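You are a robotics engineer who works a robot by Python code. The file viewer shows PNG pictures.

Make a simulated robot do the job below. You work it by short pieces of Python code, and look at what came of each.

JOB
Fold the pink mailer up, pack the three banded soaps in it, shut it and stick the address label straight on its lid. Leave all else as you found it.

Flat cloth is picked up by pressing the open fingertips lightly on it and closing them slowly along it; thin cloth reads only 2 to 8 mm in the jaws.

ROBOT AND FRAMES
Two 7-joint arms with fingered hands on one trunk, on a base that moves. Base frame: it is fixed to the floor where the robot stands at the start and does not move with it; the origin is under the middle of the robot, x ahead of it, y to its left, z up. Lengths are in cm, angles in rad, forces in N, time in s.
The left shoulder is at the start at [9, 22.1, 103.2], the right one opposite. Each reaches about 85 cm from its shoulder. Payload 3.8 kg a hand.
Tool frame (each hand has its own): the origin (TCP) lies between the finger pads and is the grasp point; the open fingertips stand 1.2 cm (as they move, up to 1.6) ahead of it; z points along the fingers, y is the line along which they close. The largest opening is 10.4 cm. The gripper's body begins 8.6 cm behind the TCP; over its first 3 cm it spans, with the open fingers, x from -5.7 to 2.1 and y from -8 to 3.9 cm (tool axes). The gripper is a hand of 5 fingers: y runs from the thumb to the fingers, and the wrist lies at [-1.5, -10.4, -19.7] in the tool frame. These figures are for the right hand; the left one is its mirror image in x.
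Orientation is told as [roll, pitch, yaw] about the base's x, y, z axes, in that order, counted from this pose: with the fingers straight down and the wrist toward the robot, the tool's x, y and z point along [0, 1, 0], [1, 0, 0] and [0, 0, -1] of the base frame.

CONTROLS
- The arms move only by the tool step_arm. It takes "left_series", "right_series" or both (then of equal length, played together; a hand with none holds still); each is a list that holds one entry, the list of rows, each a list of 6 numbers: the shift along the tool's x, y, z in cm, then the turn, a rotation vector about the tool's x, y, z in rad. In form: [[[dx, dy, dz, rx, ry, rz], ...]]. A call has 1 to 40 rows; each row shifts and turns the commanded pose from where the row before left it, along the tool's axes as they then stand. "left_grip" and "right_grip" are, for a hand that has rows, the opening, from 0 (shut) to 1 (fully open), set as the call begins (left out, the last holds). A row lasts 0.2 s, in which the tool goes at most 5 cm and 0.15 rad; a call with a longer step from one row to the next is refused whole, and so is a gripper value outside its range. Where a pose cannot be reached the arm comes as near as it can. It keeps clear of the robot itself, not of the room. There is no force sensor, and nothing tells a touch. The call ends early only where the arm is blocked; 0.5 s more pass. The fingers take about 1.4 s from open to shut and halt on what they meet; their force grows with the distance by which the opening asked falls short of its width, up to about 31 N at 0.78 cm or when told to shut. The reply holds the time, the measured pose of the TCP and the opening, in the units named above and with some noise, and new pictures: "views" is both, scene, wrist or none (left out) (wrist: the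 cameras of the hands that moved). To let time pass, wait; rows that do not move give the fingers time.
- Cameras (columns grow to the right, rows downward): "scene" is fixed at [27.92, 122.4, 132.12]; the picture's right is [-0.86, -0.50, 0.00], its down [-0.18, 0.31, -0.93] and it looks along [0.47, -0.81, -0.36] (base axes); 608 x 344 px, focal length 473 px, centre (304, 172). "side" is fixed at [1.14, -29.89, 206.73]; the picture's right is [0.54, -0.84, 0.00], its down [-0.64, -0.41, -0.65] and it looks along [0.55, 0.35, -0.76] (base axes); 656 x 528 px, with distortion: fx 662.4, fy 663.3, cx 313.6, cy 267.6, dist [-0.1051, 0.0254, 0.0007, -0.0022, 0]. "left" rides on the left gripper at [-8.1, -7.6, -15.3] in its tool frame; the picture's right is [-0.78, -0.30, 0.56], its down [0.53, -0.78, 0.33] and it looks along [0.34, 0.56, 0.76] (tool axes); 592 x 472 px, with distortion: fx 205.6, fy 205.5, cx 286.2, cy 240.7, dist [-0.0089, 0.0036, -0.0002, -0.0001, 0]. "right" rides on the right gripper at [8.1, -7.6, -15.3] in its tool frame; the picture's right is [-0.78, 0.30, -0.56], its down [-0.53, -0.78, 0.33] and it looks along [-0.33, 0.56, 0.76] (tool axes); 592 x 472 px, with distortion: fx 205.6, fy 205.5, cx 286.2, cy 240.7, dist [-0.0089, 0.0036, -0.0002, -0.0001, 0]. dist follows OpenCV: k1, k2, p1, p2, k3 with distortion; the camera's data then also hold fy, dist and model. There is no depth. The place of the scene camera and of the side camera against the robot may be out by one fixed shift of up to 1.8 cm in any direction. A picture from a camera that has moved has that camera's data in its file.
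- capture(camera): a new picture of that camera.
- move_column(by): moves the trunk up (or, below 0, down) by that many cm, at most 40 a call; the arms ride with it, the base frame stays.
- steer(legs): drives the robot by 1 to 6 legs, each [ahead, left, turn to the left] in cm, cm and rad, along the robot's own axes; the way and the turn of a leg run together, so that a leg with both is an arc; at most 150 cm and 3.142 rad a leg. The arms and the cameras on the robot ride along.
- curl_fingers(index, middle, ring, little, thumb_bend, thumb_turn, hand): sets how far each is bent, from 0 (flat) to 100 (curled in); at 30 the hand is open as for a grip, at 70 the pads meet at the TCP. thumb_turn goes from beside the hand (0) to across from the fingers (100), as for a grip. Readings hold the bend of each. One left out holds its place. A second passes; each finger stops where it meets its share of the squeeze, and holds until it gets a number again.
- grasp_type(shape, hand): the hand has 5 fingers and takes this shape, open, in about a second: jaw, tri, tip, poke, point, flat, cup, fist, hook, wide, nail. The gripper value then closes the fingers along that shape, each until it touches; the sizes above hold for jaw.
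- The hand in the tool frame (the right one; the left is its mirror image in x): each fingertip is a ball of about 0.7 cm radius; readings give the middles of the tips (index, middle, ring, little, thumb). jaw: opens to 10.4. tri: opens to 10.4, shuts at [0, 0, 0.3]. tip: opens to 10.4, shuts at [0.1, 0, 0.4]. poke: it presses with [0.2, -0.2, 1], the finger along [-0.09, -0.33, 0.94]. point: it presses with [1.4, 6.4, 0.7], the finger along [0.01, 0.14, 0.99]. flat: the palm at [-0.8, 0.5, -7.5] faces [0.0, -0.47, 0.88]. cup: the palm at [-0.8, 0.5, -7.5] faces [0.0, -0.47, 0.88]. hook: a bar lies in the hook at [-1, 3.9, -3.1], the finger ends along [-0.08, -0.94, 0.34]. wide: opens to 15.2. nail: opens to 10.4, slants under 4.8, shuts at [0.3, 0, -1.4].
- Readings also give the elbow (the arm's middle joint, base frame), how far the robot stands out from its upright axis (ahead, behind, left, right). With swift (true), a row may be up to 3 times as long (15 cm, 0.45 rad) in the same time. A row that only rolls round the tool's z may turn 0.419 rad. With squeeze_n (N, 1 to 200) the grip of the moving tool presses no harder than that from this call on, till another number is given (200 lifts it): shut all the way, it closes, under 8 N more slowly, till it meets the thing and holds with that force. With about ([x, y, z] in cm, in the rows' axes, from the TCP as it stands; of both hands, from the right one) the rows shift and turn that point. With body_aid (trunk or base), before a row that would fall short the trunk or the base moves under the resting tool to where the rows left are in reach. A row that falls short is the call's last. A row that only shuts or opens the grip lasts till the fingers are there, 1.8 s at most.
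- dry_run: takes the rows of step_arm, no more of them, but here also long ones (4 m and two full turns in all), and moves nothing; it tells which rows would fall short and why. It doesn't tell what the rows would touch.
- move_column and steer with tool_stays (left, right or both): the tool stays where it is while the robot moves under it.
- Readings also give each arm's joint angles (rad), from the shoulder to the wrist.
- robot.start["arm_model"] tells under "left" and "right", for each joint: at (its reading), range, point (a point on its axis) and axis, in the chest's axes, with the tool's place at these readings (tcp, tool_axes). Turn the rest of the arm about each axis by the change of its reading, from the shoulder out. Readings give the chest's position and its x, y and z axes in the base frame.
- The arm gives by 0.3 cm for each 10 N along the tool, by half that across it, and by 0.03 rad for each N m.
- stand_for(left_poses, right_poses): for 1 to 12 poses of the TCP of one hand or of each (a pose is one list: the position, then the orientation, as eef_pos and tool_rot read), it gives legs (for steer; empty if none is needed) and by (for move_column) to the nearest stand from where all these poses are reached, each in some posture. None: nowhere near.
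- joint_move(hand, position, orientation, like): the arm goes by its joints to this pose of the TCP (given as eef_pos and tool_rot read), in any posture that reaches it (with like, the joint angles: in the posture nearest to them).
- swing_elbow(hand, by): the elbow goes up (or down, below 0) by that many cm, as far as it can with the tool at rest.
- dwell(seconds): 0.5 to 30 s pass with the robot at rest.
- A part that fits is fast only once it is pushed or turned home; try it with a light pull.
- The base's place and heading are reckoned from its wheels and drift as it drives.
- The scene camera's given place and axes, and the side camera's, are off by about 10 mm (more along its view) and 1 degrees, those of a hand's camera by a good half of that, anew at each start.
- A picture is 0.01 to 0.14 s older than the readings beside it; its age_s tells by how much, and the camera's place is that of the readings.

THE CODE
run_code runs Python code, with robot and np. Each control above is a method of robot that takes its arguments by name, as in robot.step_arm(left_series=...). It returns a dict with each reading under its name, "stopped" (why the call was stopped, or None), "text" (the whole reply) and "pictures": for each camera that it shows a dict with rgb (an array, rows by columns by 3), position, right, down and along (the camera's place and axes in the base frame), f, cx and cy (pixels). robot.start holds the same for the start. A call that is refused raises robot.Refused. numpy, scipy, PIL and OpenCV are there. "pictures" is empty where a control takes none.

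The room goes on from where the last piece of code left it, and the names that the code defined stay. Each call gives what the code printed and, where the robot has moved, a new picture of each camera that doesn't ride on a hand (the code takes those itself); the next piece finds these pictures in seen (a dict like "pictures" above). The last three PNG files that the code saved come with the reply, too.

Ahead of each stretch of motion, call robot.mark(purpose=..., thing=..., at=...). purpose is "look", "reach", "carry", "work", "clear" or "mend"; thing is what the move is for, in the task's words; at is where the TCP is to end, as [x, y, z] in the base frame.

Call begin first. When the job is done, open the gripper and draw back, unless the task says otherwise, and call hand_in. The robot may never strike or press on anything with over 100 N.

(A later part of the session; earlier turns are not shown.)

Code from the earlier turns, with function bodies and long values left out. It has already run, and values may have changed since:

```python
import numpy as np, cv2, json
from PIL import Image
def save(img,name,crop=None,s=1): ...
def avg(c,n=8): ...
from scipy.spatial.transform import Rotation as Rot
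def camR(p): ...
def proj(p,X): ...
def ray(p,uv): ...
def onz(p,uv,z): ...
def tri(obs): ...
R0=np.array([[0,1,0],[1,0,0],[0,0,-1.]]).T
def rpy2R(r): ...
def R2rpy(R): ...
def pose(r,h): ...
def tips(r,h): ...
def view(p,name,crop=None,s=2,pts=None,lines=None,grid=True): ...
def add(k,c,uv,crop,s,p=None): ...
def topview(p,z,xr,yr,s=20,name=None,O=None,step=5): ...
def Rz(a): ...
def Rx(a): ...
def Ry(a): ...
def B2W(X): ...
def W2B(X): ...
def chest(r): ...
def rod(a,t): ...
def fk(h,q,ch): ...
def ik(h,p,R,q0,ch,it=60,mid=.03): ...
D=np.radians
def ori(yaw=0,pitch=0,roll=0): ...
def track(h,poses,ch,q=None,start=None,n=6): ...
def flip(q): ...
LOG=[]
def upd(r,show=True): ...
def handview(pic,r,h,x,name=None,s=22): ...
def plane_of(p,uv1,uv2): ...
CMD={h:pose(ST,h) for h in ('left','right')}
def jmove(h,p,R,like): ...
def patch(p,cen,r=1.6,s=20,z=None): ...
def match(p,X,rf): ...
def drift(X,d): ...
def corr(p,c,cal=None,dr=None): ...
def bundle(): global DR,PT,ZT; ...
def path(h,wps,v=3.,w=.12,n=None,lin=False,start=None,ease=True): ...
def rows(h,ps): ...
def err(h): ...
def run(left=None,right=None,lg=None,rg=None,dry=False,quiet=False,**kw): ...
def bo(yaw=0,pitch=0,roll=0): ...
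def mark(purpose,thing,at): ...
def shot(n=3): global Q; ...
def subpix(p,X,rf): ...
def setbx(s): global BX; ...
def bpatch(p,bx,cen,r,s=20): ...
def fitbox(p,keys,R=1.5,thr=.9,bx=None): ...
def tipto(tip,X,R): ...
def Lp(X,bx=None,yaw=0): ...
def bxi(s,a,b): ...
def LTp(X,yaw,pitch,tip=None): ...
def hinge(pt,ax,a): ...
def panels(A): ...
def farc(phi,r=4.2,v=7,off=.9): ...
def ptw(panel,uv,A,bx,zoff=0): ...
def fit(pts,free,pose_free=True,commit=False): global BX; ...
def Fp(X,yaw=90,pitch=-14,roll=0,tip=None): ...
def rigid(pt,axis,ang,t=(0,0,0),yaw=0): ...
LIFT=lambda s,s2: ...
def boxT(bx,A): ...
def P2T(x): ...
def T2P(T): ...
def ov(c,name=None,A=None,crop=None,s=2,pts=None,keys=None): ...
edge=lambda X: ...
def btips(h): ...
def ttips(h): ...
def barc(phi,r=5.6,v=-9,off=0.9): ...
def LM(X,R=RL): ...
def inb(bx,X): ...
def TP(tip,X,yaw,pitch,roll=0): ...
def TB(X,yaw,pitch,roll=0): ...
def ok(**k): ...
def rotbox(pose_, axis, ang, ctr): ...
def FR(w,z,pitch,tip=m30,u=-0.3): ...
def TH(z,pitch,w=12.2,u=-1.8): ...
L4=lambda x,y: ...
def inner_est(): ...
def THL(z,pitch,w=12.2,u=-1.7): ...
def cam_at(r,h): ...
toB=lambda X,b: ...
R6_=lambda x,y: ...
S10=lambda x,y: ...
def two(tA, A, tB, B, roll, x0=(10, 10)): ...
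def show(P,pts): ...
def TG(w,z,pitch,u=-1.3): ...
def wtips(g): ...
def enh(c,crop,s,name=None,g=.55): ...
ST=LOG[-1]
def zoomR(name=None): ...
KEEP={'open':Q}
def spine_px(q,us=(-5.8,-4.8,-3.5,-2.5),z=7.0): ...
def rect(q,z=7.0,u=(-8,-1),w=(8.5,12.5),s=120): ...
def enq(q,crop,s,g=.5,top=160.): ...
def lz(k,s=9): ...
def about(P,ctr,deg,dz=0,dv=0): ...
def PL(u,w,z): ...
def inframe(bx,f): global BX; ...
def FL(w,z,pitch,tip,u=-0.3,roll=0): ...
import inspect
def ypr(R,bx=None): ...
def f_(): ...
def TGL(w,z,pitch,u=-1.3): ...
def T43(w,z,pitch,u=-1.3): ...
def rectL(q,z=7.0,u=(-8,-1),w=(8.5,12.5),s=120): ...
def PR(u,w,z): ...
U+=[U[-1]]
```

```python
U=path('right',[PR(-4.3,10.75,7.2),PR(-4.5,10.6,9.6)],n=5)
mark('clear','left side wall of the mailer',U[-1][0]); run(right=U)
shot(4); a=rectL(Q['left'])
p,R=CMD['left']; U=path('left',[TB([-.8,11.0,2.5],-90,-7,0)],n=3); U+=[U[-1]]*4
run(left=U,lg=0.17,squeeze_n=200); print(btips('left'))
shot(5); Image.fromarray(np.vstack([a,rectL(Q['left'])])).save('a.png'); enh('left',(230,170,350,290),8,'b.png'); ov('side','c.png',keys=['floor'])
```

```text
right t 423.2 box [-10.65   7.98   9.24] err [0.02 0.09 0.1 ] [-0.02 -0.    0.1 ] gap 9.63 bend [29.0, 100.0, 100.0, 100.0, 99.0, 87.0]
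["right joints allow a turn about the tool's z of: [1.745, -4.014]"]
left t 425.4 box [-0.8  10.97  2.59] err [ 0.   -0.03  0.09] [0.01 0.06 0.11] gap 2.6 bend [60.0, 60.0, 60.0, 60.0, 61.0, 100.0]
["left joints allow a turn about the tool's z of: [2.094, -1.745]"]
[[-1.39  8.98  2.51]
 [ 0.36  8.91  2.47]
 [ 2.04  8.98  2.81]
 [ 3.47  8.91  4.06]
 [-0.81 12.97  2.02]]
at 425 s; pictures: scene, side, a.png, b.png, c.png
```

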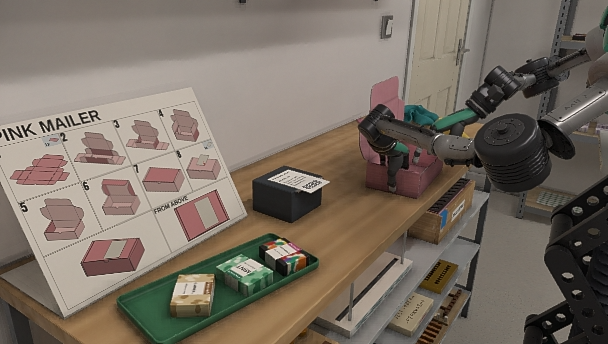

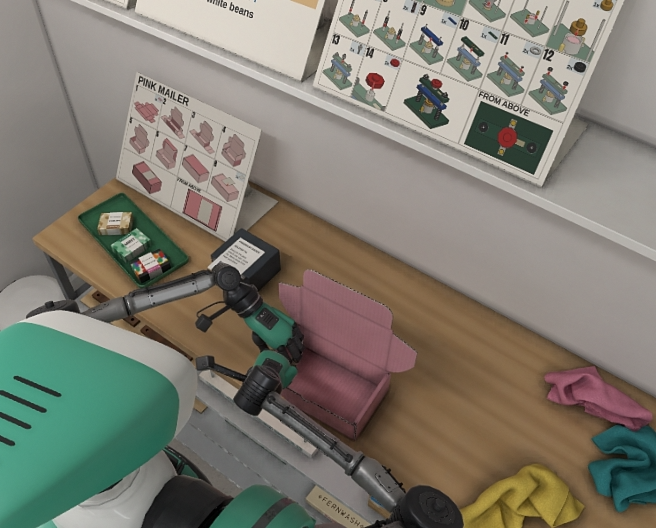

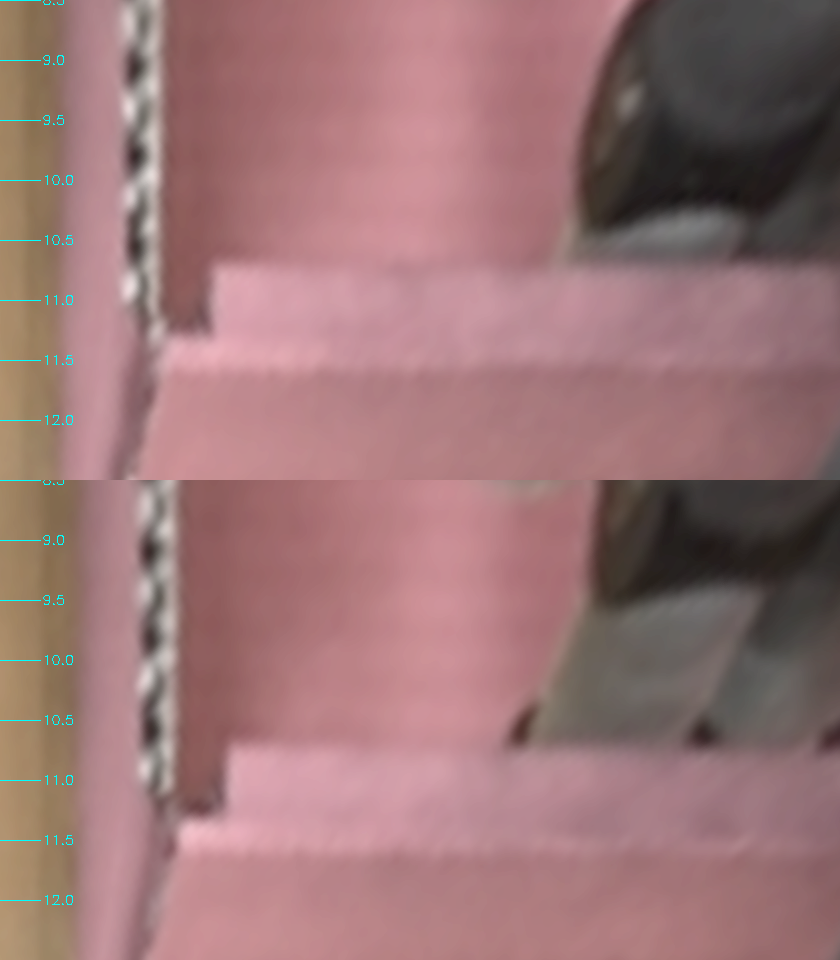

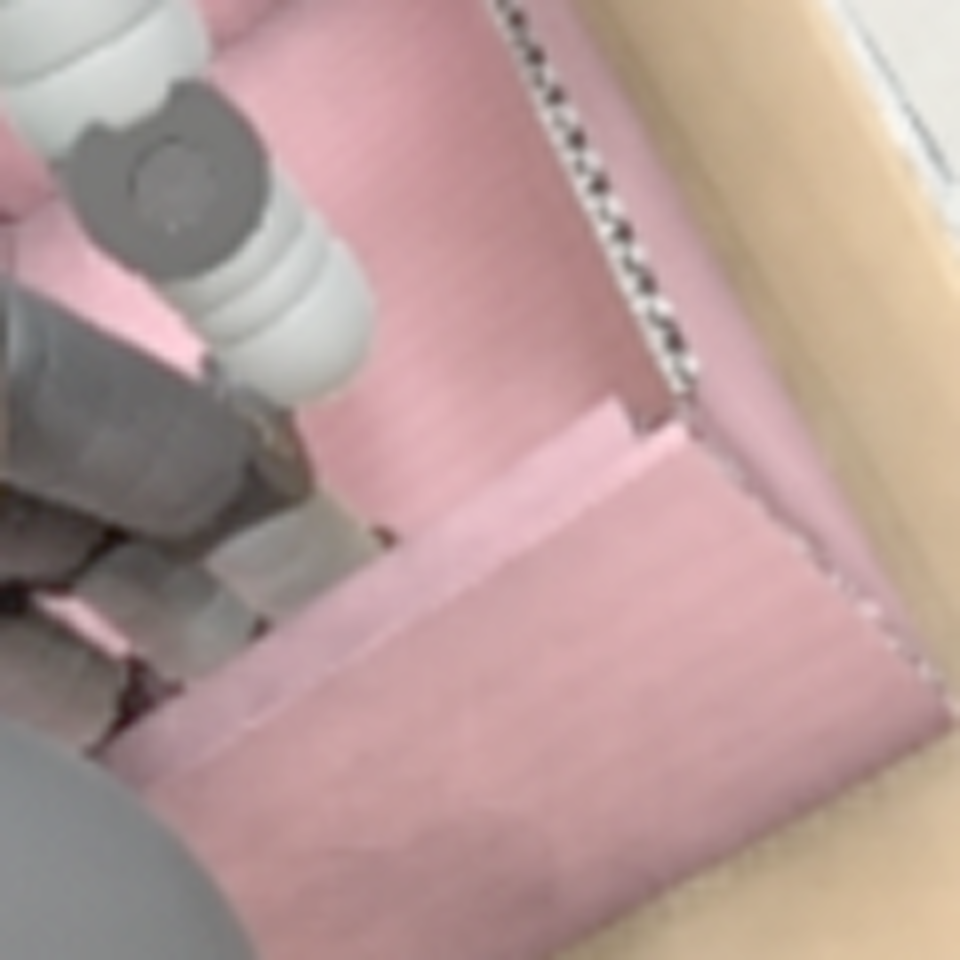

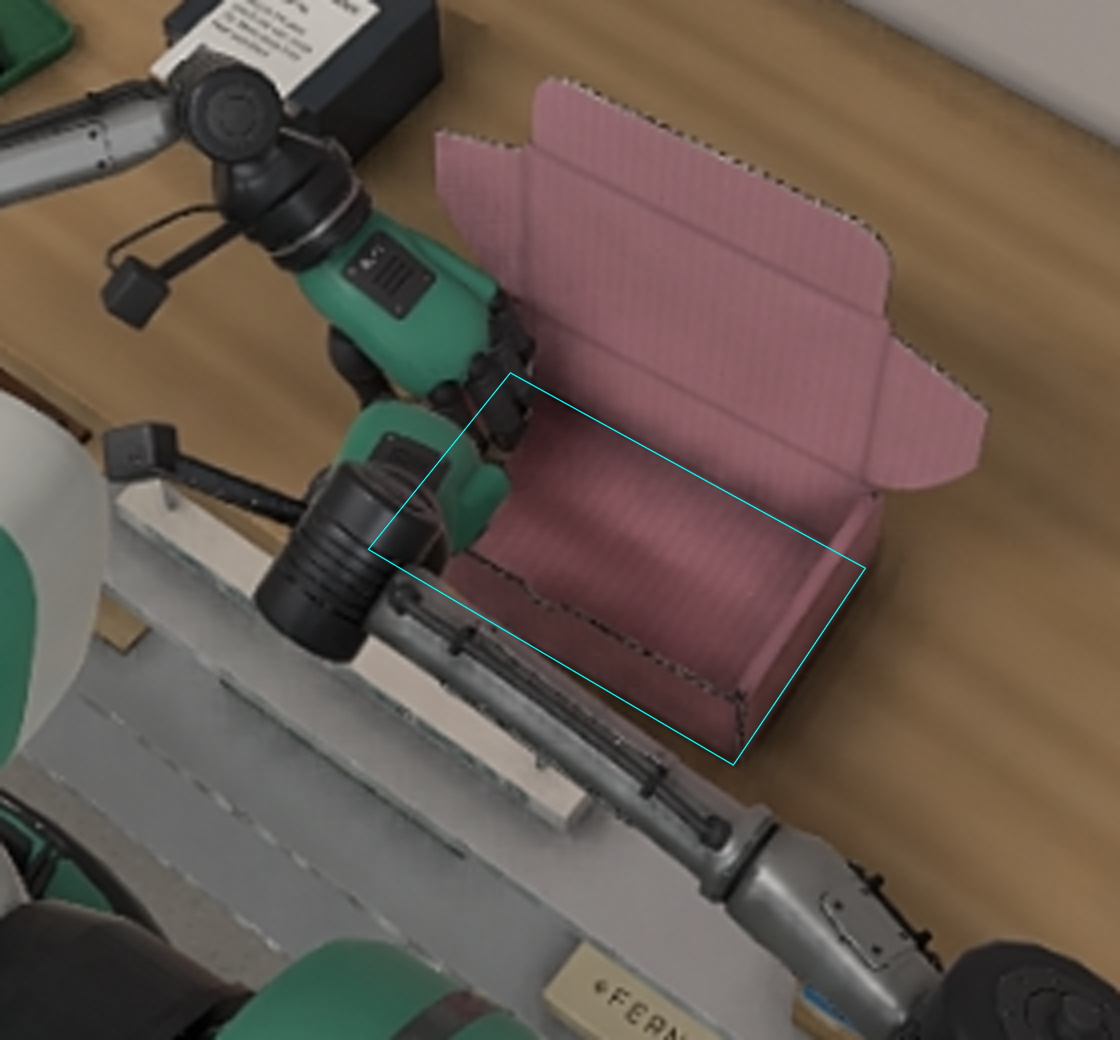

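```python
shot(8); KEEP['tray']=Q
Image.fromarray(view(Q['scene'],None,(110,225,330,344),6)).save('a.png')
Image.fromarray(view(Q['side'],None,(70,185,200,295),9)).save('b.png')
Image.fromarray(view(Q['right'],None,(0,0,200,100),6)).save('c.png')
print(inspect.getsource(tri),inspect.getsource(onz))
```

```text
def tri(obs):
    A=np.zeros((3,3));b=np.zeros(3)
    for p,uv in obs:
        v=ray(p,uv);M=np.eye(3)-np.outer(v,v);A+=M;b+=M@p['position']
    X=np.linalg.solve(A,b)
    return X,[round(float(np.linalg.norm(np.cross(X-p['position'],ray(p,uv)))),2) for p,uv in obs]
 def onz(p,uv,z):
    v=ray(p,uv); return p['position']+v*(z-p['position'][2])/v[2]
at 425 s; pictures: a.png, b.png, c.png
```

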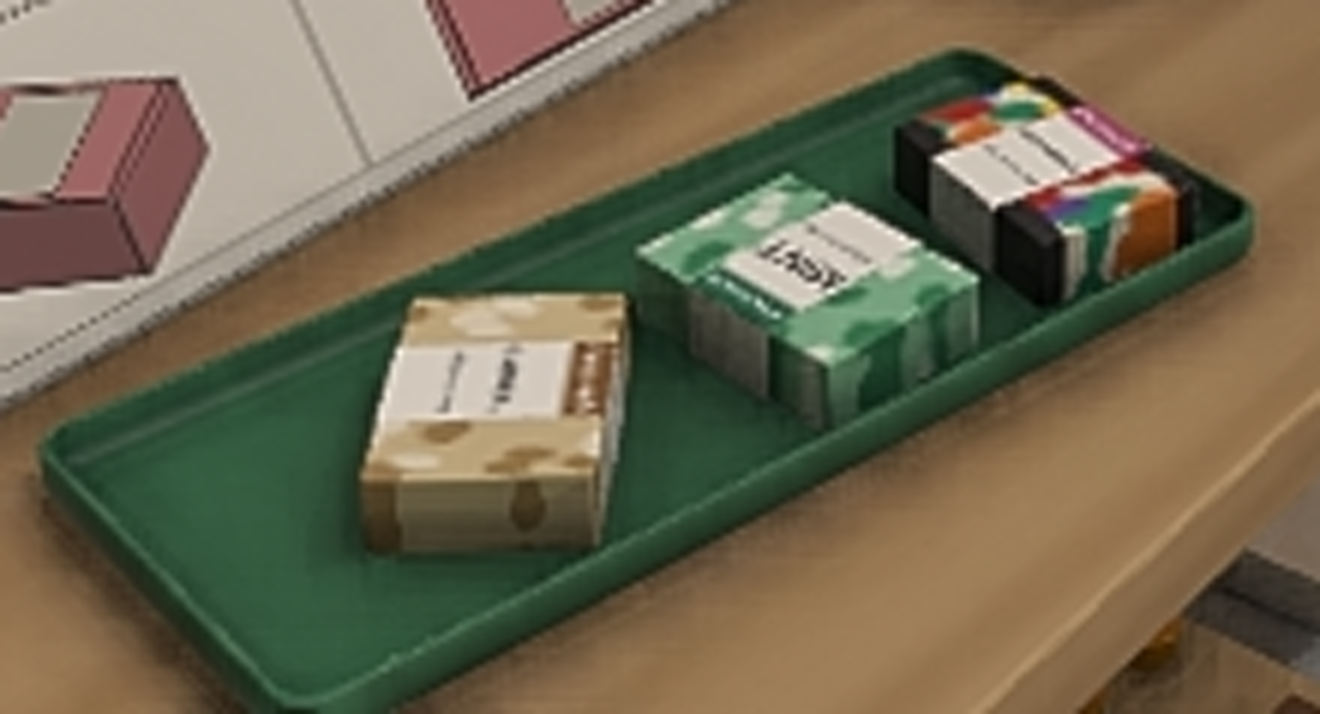

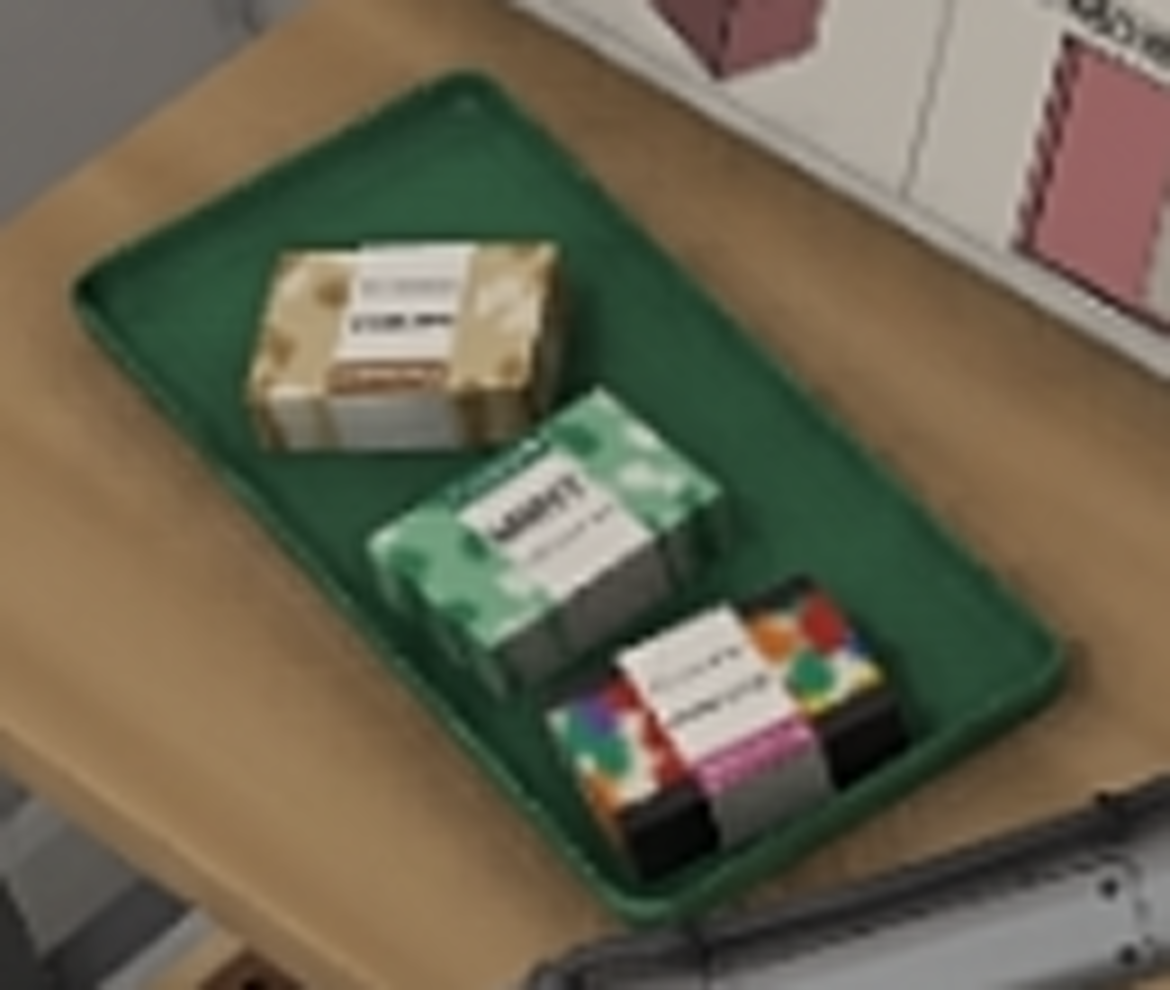

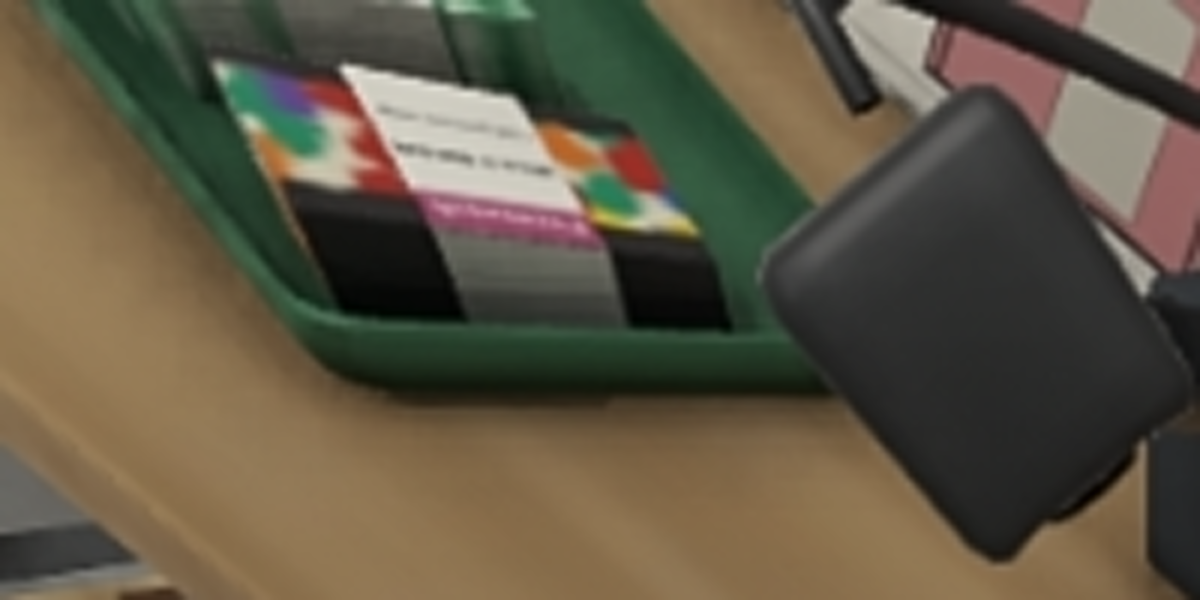

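```python
sc=lambda p:np.array(p)/6+[110,225]; sd=lambda p:np.array(p)/9+[70,185]
C={'dark':[((897,128),(800,572)),((1040,76),(895,695)),((1200,180),(628,825)),((1060,232),(540,705))],
'mint':[((637,247),(598,388)),((790,172),(728,488)),((980,275),(492,648)),((826,365),(366,542))],
'tan':[((414,297),(556,243)),((628,294),(532,388)),((600,476),(247,390)),((361,476),(283,253))],
'tray':[((40,452),(470,60)),((955,45),(1075,660)),((1262,205),(635,925)),((290,712),(65,295))]}
SO={}
for k,v in C.items():
    P=[tri([(Q['scene'],sc(a)),(Q['side'],sd(b))]) for a,b in v]; X=np.array([p[0] for p in P])
    L=(X[0]-X[3]+X[1]-X[2])/2; Wd=(X[0]-X[1]+X[3]-X[2])/2
    SO[k]=dict(c=X.mean(0),yaw=np.degrees(np.arctan2(L[1],L[0])),X=X)
    print(k,X.round(2).tolist(),[p[1][0] for p in P],'\n  c',X.mean(0),'L',np.linalg.norm(L).round(2),'W',np.linalg.norm(Wd).round(2),'yaw',SO[k]['yaw'].round(1),np.degrees(np.arctan2(-Wd[0],Wd[1])).round(1))
print(ST['left_elbow'],ST['left_joints'] if 'left_joints' in ST else [k for k in ST])
```

```text
dark [[70.0, 60.73, 88.76], [68.03, 55.67, 88.74], [60.72, 58.6, 88.88], [62.58, 63.36, 89.0]] [0.0, 0.01, 0.06, 0.0] 
  c [65.34 59.59 88.85] L 7.88 W 5.27 yaw -20.7 -21.3
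mint [[72.27, 70.13, 88.85], [71.27, 64.47, 88.76], [63.53, 66.06, 88.74], [64.61, 71.76, 88.72]] [0.06, 0.04, 0.0, 0.05] 
  c [67.92 68.1  88.77] L 7.87 W 5.77 yaw -11.8 -10.4
tan [[75.92, 75.12, 88.78], [71.29, 71.82, 88.67], [66.77, 78.49, 88.83], [71.48, 81.62, 88.82]] [0.03, 0.03, 0.15, 0.05] 
  c [71.37 76.76 88.78] L 7.97 W 5.67 yaw -55.8 -55.4
tray [[80.95, 83.72, 87.37], [72.57, 53.42, 87.34], [59.16, 57.18, 87.64], [67.96, 87.4, 87.36]] [0.18, 0.19, 0.15, 0.23] 
  c [70.16 70.43 87.43] L 13.72 W 31.46 yaw -15.7 -15.9
[32.73, 47.36, 110.07] ['stopped', 'text', 'time', 'left_eef_pos', 'left_tool_rot', 'left_finger_gap', 'left_shape', 'left_bend', 'left_fingertips', 'left_joint angles', 'left_elbow', 'right_eef_pos', 'right_tool_rot', 'right_finger_gap', 'right_shape', 'right_bend', 'right_fingertips', 'right_joint angles', 'right_elbow', "right joints allow a turn about the tool's z of", 'trunk travel left (down, up)', 'robot x, y, heading', 'stands out', 'chest position', 'chest axes', "left joints allow a turn about the tool's z of"]
at 425 s; pictures: none, as the robot has not moved
```

```python
print(ST['left_tool_rot'],ypr(pose(ST,'left')[1],{'th':0}),ST['robot x, y, heading'],ST['chest position'],ST['trunk travel left (down, up)'],ST['stands out'])
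def pr(p,R):
    e=Rot.from_matrix(R@R0.T).as_euler('xyz'); return [float(x) for x in list(p)+list(e)]
print(pr(*pose(ST,'left')))
def pick(k,yaw,z=88.4,pitch=0,roll=0): return (np.array([*SO[k]['c'][:2],z]),ori(yaw,pitch,roll))
PLs=[TB([0,v,2.4],0,0,0) for v in (-7.2,-1,5.2)]
for name,ps in {'len all':[pick('dark',-21),pick('mint',-11),pick('tan',-56)]+PLs,
 'tan width':[pick('dark',-21),pick('mint',-11),pick('tan',34)]+[PLs[0],PLs[2],TB([0,0,2.2],-90,0,0)],
 'dark only':[pick('dark',-21),PLs[0]],'mint only':[pick('mint',-11),PLs[1]],'tan len':[pick('tan',-56),PLs[2]],'tan w':[pick('tan',34),PLs[2]]}.items():
    r=robot.stand_for(left_poses=[pr(*x) for x in ps]); print(name,r['text'][:300] if isinstance(r,dict) else r)
```

```text
[-0.001, -0.122, -1.587] [-90.9  -7.   -0.1] [12.15, 9.99, -0.001] [9.89, 9.94, 127.31] [-34.4, 11.2] [53.8, 38.6, 45.2, 40.0]
[59.03, 18.05, 88.55, -0.001000000000000334, -0.12199999999999989, -1.5869999999999997]
len all legs: [[7.5, 15.0, 0.0]]
by: -20.0
tan width legs: [[7.5, 7.5, 0.0]]
by: -20.0
dark only legs: []
by: -20.0
mint only legs: [[0.0, 7.5, 0.0]]
by: -20.0
tan len legs: [[7.5, 22.5, 0.0]]
by: -20.0
tan w legs: [[7.5, 7.5, 0.0]]
by: -20.0
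at 425 s; pictures: scene, side
```

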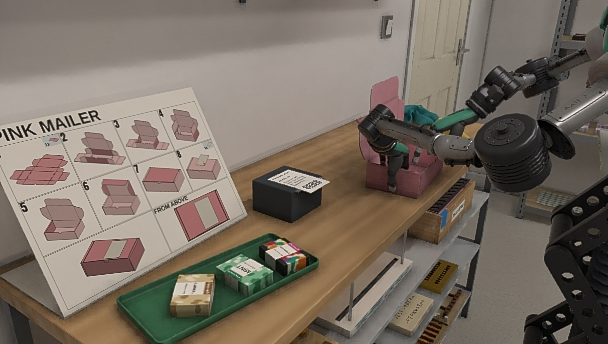

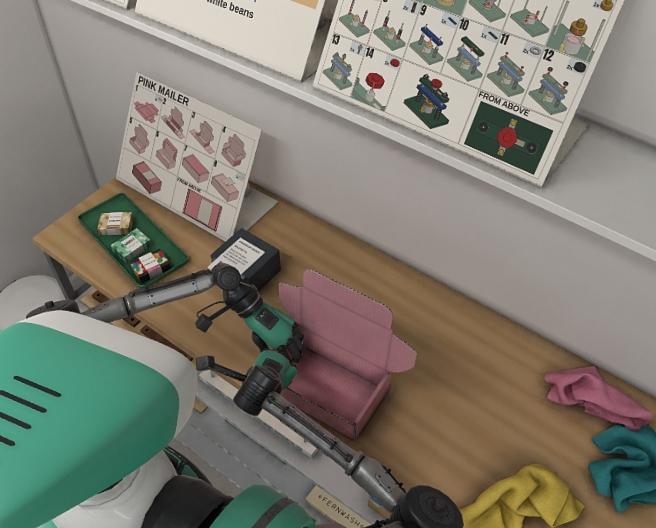

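```python
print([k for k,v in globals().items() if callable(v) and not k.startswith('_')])
print(robot.start['stands out'],robot.start['chest position'],robot.start['chest axes'],robot.start['trunk travel left (down, up)'])
print(robot.start['arm_model']['left'])
print(ST['left_joint angles'],ST['right_joint angles'],ST['chest axes'])
last=None
for r in LOG:
    k=(tuple(np.round(r['robot x, y, heading'],0)),round(r['chest position'][2]))
    if k!=last: print(r['time'],r['robot x, y, heading'],r['chest position'],r['chest axes'],r['stands out']); last=k
```

```text
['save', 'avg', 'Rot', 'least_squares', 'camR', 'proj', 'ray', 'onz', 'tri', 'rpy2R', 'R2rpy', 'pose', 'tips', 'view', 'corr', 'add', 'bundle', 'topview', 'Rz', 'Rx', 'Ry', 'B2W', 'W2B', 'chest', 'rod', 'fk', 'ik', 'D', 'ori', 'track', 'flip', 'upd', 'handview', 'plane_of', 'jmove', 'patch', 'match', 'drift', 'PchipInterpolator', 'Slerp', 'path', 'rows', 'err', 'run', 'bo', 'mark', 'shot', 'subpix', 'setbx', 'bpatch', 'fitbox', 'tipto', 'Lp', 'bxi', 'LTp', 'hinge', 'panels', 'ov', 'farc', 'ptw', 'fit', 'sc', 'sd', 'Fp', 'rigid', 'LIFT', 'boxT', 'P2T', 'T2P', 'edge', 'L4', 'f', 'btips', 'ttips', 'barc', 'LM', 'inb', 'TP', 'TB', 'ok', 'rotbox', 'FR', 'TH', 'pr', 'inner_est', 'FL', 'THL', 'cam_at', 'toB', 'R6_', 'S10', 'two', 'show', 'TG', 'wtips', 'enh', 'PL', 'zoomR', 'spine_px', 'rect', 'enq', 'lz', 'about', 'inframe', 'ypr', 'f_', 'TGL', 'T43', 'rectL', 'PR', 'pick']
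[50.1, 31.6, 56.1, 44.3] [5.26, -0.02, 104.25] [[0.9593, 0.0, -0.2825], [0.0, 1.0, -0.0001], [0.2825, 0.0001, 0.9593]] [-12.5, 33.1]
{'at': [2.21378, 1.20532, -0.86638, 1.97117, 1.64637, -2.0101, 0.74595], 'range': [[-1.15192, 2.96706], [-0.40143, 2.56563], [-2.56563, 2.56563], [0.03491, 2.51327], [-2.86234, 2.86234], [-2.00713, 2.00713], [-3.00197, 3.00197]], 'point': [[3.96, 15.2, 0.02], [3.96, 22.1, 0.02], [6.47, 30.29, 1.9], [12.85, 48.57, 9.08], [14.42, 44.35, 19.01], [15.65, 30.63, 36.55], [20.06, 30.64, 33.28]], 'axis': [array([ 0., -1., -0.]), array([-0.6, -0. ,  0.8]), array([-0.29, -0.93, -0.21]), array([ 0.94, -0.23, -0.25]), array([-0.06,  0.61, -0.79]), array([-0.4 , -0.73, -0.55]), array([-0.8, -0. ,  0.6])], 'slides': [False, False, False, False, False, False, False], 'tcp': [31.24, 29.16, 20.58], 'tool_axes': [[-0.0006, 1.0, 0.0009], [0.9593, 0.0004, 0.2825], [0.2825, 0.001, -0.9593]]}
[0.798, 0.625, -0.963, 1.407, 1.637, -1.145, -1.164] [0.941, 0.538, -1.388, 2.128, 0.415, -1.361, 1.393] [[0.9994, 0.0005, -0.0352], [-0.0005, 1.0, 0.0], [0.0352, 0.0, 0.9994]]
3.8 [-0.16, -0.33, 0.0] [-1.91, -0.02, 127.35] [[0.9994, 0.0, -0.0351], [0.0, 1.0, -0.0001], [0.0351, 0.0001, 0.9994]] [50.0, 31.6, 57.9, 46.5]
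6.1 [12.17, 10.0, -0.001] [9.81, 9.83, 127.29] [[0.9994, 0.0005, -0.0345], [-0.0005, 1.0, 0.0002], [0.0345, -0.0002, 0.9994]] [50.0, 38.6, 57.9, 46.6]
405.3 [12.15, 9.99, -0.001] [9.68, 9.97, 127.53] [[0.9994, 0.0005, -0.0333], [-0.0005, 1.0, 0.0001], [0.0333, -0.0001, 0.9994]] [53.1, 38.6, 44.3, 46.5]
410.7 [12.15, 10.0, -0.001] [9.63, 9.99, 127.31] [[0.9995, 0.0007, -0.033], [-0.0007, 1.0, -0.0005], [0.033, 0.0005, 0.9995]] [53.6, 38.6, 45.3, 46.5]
at 425 s; pictures: none, as the robot has not moved
```

```python
def chs(dx,dy,dz,yaw=0):
    f=-dz/22.; c=np.array([12.15+dx,10+dy,0]); off=np.array([-2.3+7.6*f,0,127.3-23*f]); Rm=Rz(D(yaw))
    return c+Rm@off,Rm@Ry(D(2+14.4*f))
def up(P,dz): return (P[0]+[0,0,dz],P[1])
seqA=[TB([-1,11,14],-70,0,0),up(pick('dark',-21),10),pick('dark',-21),up(pick('dark',-21),10),up(PLs[0],10),PLs[0],up(PLs[0],10),up(pick('mint',-11),10),pick('mint',-11),up(PLs[1],10),PLs[1],up(PLs[1],10),up(pick('tan',-56),8),pick('tan',-56),up(PLs[2],10),PLs[2]]
for dx,dy,dz in [(0,20,0),(3,20,0),(3,25,0),(3,20,-8),(3,22,-14),(3,18,-14),(0,22,-14),(3,20,-20),(0,20,-20)]:
    o=track('left',seqA,chs(dx,dy,dz),n=3)
    print((dx,dy,dz),'err',[round(o[i][1]+20*o[i][2],1) for i in (2,5,8,10,12,13,15)],'j4',[round(o[i][0][3],2) for i in (2,5,8,10,13,15)],'elbz',[round(o[i][4][3][2]) for i in (2,5,8,10,13,15)],'m',round(min(x[3] for x in o),2))
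print(onz(Q['side'],(45,300),30),onz(Q['side'],(45,300),60))
```

```text
(0, 20, 0) err [np.float64(0.0), np.float64(14.1), np.float64(0.0), np.float64(1.0), np.float64(1.7), np.float64(3.7), np.float64(20.7)] j4 [np.float64(1.57), np.float64(0.7), np.float64(1.37), np.float64(0.8), np.float64(0.17), np.float64(0.03)] elbz [115, 113, 120, 114, 119, 117] m 0.0
(3, 20, 0) err [np.float64(0.0), np.float64(8.1), np.float64(0.0), np.float64(0.0), np.float64(0.0), np.float64(1.6), np.float64(0.0)] j4 [np.float64(1.7), np.float64(0.84), np.float64(1.51), np.float64(0.93), np.float64(0.33), np.float64(1.26)] elbz [117, 113, 119, 113, 117, 111] m 0.0
(3, 25, 0) err [np.float64(0.0), np.float64(17.3), np.float64(0.0), np.float64(5.4), np.float64(0.0), np.float64(0.0), np.float64(0.0)] j4 [np.float64(1.75), np.float64(0.78), np.float64(1.6), np.float64(0.9), np.float64(0.61), np.float64(1.0)] elbz [115, 112, 118, 117, 116, 113] m 0.0
(3, 20, -8) err [np.float64(0.0), np.float64(7.2), np.float64(0.0), np.float64(0.0), np.float64(0.0), np.float64(0.0), np.float64(0.0)] j4 [np.float64(1.94), np.float64(1.02), np.float64(1.75), np.float64(1.21), np.float64(0.82), np.float64(1.5)] elbz [113, 111, 115, 111, 111, 112] m 0.0
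(3, 22, -14) err [np.float64(0.0), np.float64(12.2), np.float64(0.0), np.float64(0.0), np.float64(0.0), np.float64(0.0), np.float64(0.0)] j4 [np.float64(2.09), np.float64(1.07), np.float64(1.92), np.float64(1.23), np.float64(1.13), np.float64(1.53)] elbz [109, 109, 111, 111, 108, 112] m 0.0
(3, 18, -14) err [np.float64(0.0), np.float64(4.6), np.float64(0.0), np.float64(0.0), np.float64(0.0), np.float64(0.0), np.float64(0.0)] j4 [np.float64(2.04), np.float64(1.16), np.float64(1.84), np.float64(1.43), np.float64(0.94), np.float64(1.69)] elbz [110, 111, 111, 112, 108, 113] m 0.0
(0, 22, -14) err [np.float64(0.0), np.float64(13.4), np.float64(0.0), np.float64(0.0), np.float64(0.0), np.float64(0.0), np.float64(0.0)] j4 [np.float64(1.97), np.float64(0.98), np.float64(1.8), np.float64(1.12), np.float64(0.93), np.float64(1.43)] elbz [108, 110, 110, 110, 107, 111] m 0.0
(3, 20, -20) err [np.float64(0.0), np.float64(7.9), np.float64(0.0), np.float64(0.0), np.float64(0.0), np.float64(0.0), np.float64(0.0)] j4 [np.float64(2.14), np.float64(1.19), np.float64(1.96), np.float64(1.4), np.float64(1.16), np.float64(1.67)] elbz [105, 104, 106, 111, 104, 113] m 0.0
(0, 20, -20) err [np.float64(0.0), np.float64(8.9), np.float64(0.0), np.float64(0.0), np.float64(0.0), np.float64(0.0), np.float64(0.0)] j4 [np.float64(2.03), np.float64(1.07), np.float64(1.85), np.float64(1.31), np.float64(0.98), np.float64(1.58)] elbz [104, 109, 105, 110, 103, 111] m 0.0
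[ 65.17 123.45  30.  ] [54.27 97.65 60.  ]
at 425 s; pictures: none, as the robot has not moved
```

```python
import itertools,time
t0=time.time()
seqB=[up(pick('dark',-21),8),pick('dark',-21),up(PLs[0],10),PLs[0],pick('mint',-11),up(pick('tan',-56),6),pick('tan',-56),PLs[2]]
for dx,dy,dz,yw in [(0,0,0,0),(0,0,-8,0),(3,14,-14,0),(3,15,-10,0),(3,16,-10,-8),(3,18,-8,-10),(0,18,-10,-12),(0,20,0,-15),(3,20,0,-12),(2,22,0,-18),(0,22,0,-20),(0,16,-14,-10)]:
    o=track('left',seqB,chs(dx,dy,dz,yw),n=2)
    print((dx,dy,dz,yw),'err',[float(round(x[1]+20*x[2],1)) for x in o],'j4',[float(round(x[0][3],2)) for x in o],'m',[float(round(x[3],2)) for x in o])
print(time.time()-t0)
```

```text
(0, 0, 0, 0) err [0.0, 0.0, 0.0, 0.0, 0.0, 16.4, 20.5, 0.0] j4 [1.2, 1.04, 1.6, 1.45, 0.29, 0.33, 0.33, 1.76] m [1.03, 1.01, 0.38, 0.49, 0.25, 0.3, 0.3, 0.61]
(0, 0, -8, 0) err [0.0, 0.0, 0.0, 0.0, 0.0, 13.1, 16.1, 0.0] j4 [1.4, 1.34, 1.74, 1.68, 0.93, 0.4, 0.4, 1.99] m [0.92, 1.07, 0.25, 0.46, 0.89, 0.35, 0.33, 0.38]
(3, 14, -14, 0) err [0.0, 0.0, 0.0, 0.0, 0.0, 0.0, 0.0, 0.0] j4 [1.96, 1.97, 1.32, 1.33, 1.74, 0.67, 0.66, 1.83] m [0.55, 0.55, 0.08, 0.09, 0.77, 0.45, 0.51, 0.3]
(3, 15, -10, 0) err [0.0, 0.0, 0.0, 0.0, 0.0, 0.0, 0.0, 0.0] j4 [1.94, 1.91, 1.24, 1.2, 1.69, 0.62, 0.53, 1.73] m [0.57, 0.61, 0.04, 0.05, 0.83, 0.51, 0.5, 0.31]
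(3, 16, -10, -8) err [0.0, 0.0, 0.0, 0.0, 0.0, 0.0, 0.0, 0.0] j4 [2.05, 2.02, 1.33, 1.29, 1.8, 0.89, 0.84, 1.81] m [0.46, 0.49, 0.17, 0.19, 0.71, 0.6, 0.67, 0.24]
(3, 18, -8, -10) err [0.0, 0.0, 0.0, 0.0, 0.0, 0.0, 0.0, 0.0] j4 [2.09, 2.03, 1.24, 1.17, 1.83, 0.99, 0.92, 1.73] m [0.43, 0.48, 0.13, 0.15, 0.68, 0.69, 0.72, 0.26]
(0, 18, -10, -12) err [0.0, 0.0, 0.0, 0.0, 0.0, 0.0, 0.0, 0.0] j4 [2.02, 1.99, 1.21, 1.17, 1.78, 0.87, 0.81, 1.72] m [0.49, 0.53, 0.18, 0.2, 0.73, 0.61, 0.68, 0.27]
(0, 20, 0, -15) err [0.0, 0.0, 0.0, 0.0, 0.0, 0.0, 0.0, 0.0] j4 [1.91, 1.79, 0.91, 0.65, 1.59, 0.68, 0.37, 1.4] m [0.6, 0.73, 0.09, 0.02, 0.92, 0.64, 0.33, 0.47]
(3, 20, 0, -12) err [0.0, 0.0, 0.0, 0.1, 0.0, 0.0, 0.0, 0.0] j4 [1.99, 1.86, 0.97, 0.74, 1.67, 0.87, 0.68, 1.45] m [0.52, 0.65, 0.05, 0.0, 0.84, 0.69, 0.65, 0.44]
(2, 22, 0, -18) err [0.0, 0.0, 0.0, 0.0, 0.0, 0.0, 0.0, 0.0] j4 [2.05, 1.92, 0.92, 0.67, 1.74, 1.01, 0.86, 1.43] m [0.46, 0.59, 0.1, 0.02, 0.77, 0.53, 0.66, 0.44]
(0, 22, 0, -20) err [0.0, 0.0, 0.0, 0.0, 0.0, 0.0, 0.0, 0.0] j4 [2.0, 1.87, 0.89, 0.62, 1.69, 0.91, 0.74, 1.41] m [0.52, 0.64, 0.13, 0.05, 0.82, 0.55, 0.71, 0.47]
(0, 16, -14, -10) err [0.0, 0.0, 0.0, 0.0, 0.0, 0.0, 0.0, 0.0] j4 [2.0, 2.0, 1.31, 1.32, 1.78, 0.78, 0.77, 1.83] m [0.51, 0.51, 0.22, 0.25, 0.73, 0.49, 0.58, 0.26]
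3.768735647201538
at 425 s; pictures: none, as the robot has not moved
```

```python
def Wp(x,y,z,yaw,pitch=0,roll=0): return (np.array([x,y,z],float),ori(yaw,pitch,roll))
def GP(k,z,dy=0.,dx=-1.0,pitch=0):
    R=ori(SO[k]['yaw'],pitch,0); a=Rz(D(SO[k]['yaw'])); return (np.array([*SO[k]['c'][:2],z])+a@[dy,dx,0],R)
Rr=path('right',[TB([-13,2,14],10,0,9),Wp(42,-26,103,8,0,0)],v=3.2)
L=[CMD['left']]+path('left',[TB([-1.3,11.2,10.3],-90,-5,0),Wp(56,32,100,-70),Wp(62,51,99,-36),GP('dark',94.5,dy=0.2)],v=3.4,w=.13)
print(len(Rr),len(L))
if ok(left=L,right=Rr):
    mark('reach','dark banded soap',GP('dark',88.4)[0]); run(left=L,right=Rr,lg=0.63); print(ttips('left'))
    shot(5); Image.fromarray(view(Q['left'],None,None,2,pts=SO['dark']['X'])).save('a.png'); ov('side','b.png'); Image.fromarray(view(Q['scene'],None,(180,110,400,320),5)).save('c.png')
```

```text
15 18
right hand would fall short: row 6, 7, 8, 9, 10, 11, 12, 13, 14, 15 (row 6: joint 4 at its end (1 is at the shoulder); short by 2.0 cm and 0.017 rad; another posture of the arm reaches the last pose; with body_aid the robot looks for a place from which the rows are in reach)
left fingertips at the last pose, as now bent (base frame): [[66.8, 57.4, 94.1], [67.4, 59.0, 94.1], [68.0, 60.6, 94.5], [68.7, 61.8, 95.7], [63.2, 59.4, 94.2]]
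right fingertips at the last pose, as now bent (base frame): [[47.9, -23.6, 103.1], [41.4, -26.9, 108.8], [41.4, -28.4, 109.3], [41.5, -29.7, 109.8], [44.8, -23.8, 105.8]]
right hand would fall short: row 6, 7, 8, 9, 10, 11, 12, 13, 14, 15 (row 6: joint 4 at its end (1 is at the shoulder); short by 2.0 cm and 0.017 rad; another posture of the arm reaches the last pose; with body_aid the robot looks for a place from which the rows are in reach)
left fingertips at the last pose, as now bent (base frame): [[66.8, 57.4, 94.1], [67.4, 59.0, 94.1], [68.0, 60.6, 94.5], [68.7, 61.8, 95.7], [63.2, 59.4, 94.2]]
right fingertips at the last pose, as now bent (base frame): [[47.9, -23.6, 103.1], [41.4, -26.9, 108.8], [41.4, -28.4, 109.3], [41.5, -29.7, 109.8], [44.8, -23.8, 105.8]]
at 425 s; pictures: scene, side
```

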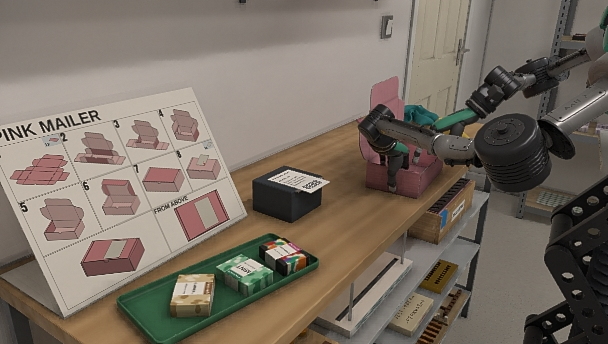

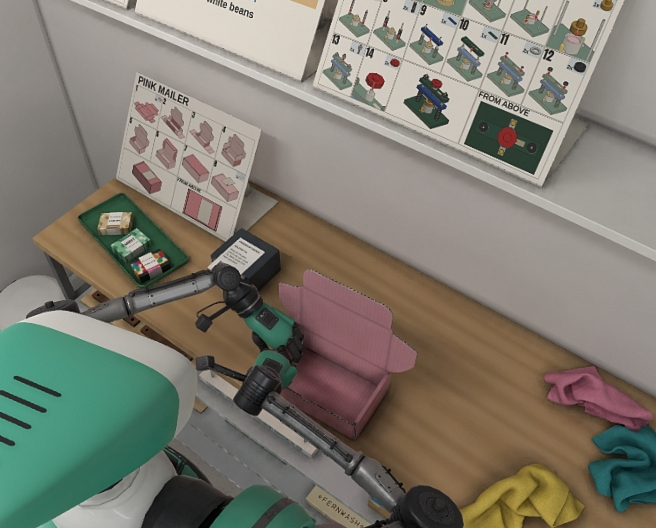

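```python
Rr=path('right',[TB([-11,1,11.3],10,2,9),Wp(49,-12,97,5,4,4),Wp(45,-28,98,0,2,0)],v=3.2)
if ok(left=L,right=Rr):
    mark('reach','dark banded soap',GP('dark',88.4)[0]); run(left=L,right=Rr,lg=0.63); print(ttips('left'))
    shot(5); Image.fromarray(view(Q['left'],None,None,2,pts=SO['dark']['X'])).save('a.png'); ov('side','b.png'); Image.fromarray(view(Q['scene'],None,(180,110,400,320),5)).save('c.png')
```

```text
every row is in reach
left fingertips at the last pose, as now bent (base frame): [[66.8, 57.4, 94.1], [67.4, 59.0, 94.1], [68.0, 60.6, 94.5], [68.7, 61.8, 95.7], [63.2, 59.4, 94.2]]
right fingertips at the last pose, as now bent (base frame): [[51.2, -26.5, 97.8], [44.5, -28.8, 103.8], [44.3, -30.3, 104.3], [44.2, -31.6, 104.8], [48.2, -26.2, 100.6]]
left t 430.2 box [ 4.6  51.65  8.65] err [0.   0.04 0.11] [0.22 0.1  0.16] gap 9.35 bend [33.0, 33.0, 33.0, 33.0, 35.0, 98.0]
right t 430.2 box [-14.07 -35.13  12.29] err [-0.08  0.19  0.25] [0.11 0.12 0.4 ] gap 9.63 bend [29.0, 100.0, 100.0, 100.0, 99.0, 87.0]
["left joints allow a turn about the tool's z of: [0.698, -2.618]", "right joints allow a turn about the tool's z of: [2.269, -0.175]"]
[[-0.61  5.43  0.42]
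 [ 1.14  5.52  0.4 ]
 [ 2.8   5.57  0.03]
 [ 4.15  5.48 -1.79]
 [-0.02 -5.62  0.34]]
at 430 s; pictures: scene, side, a.png, b.png, c.png
```

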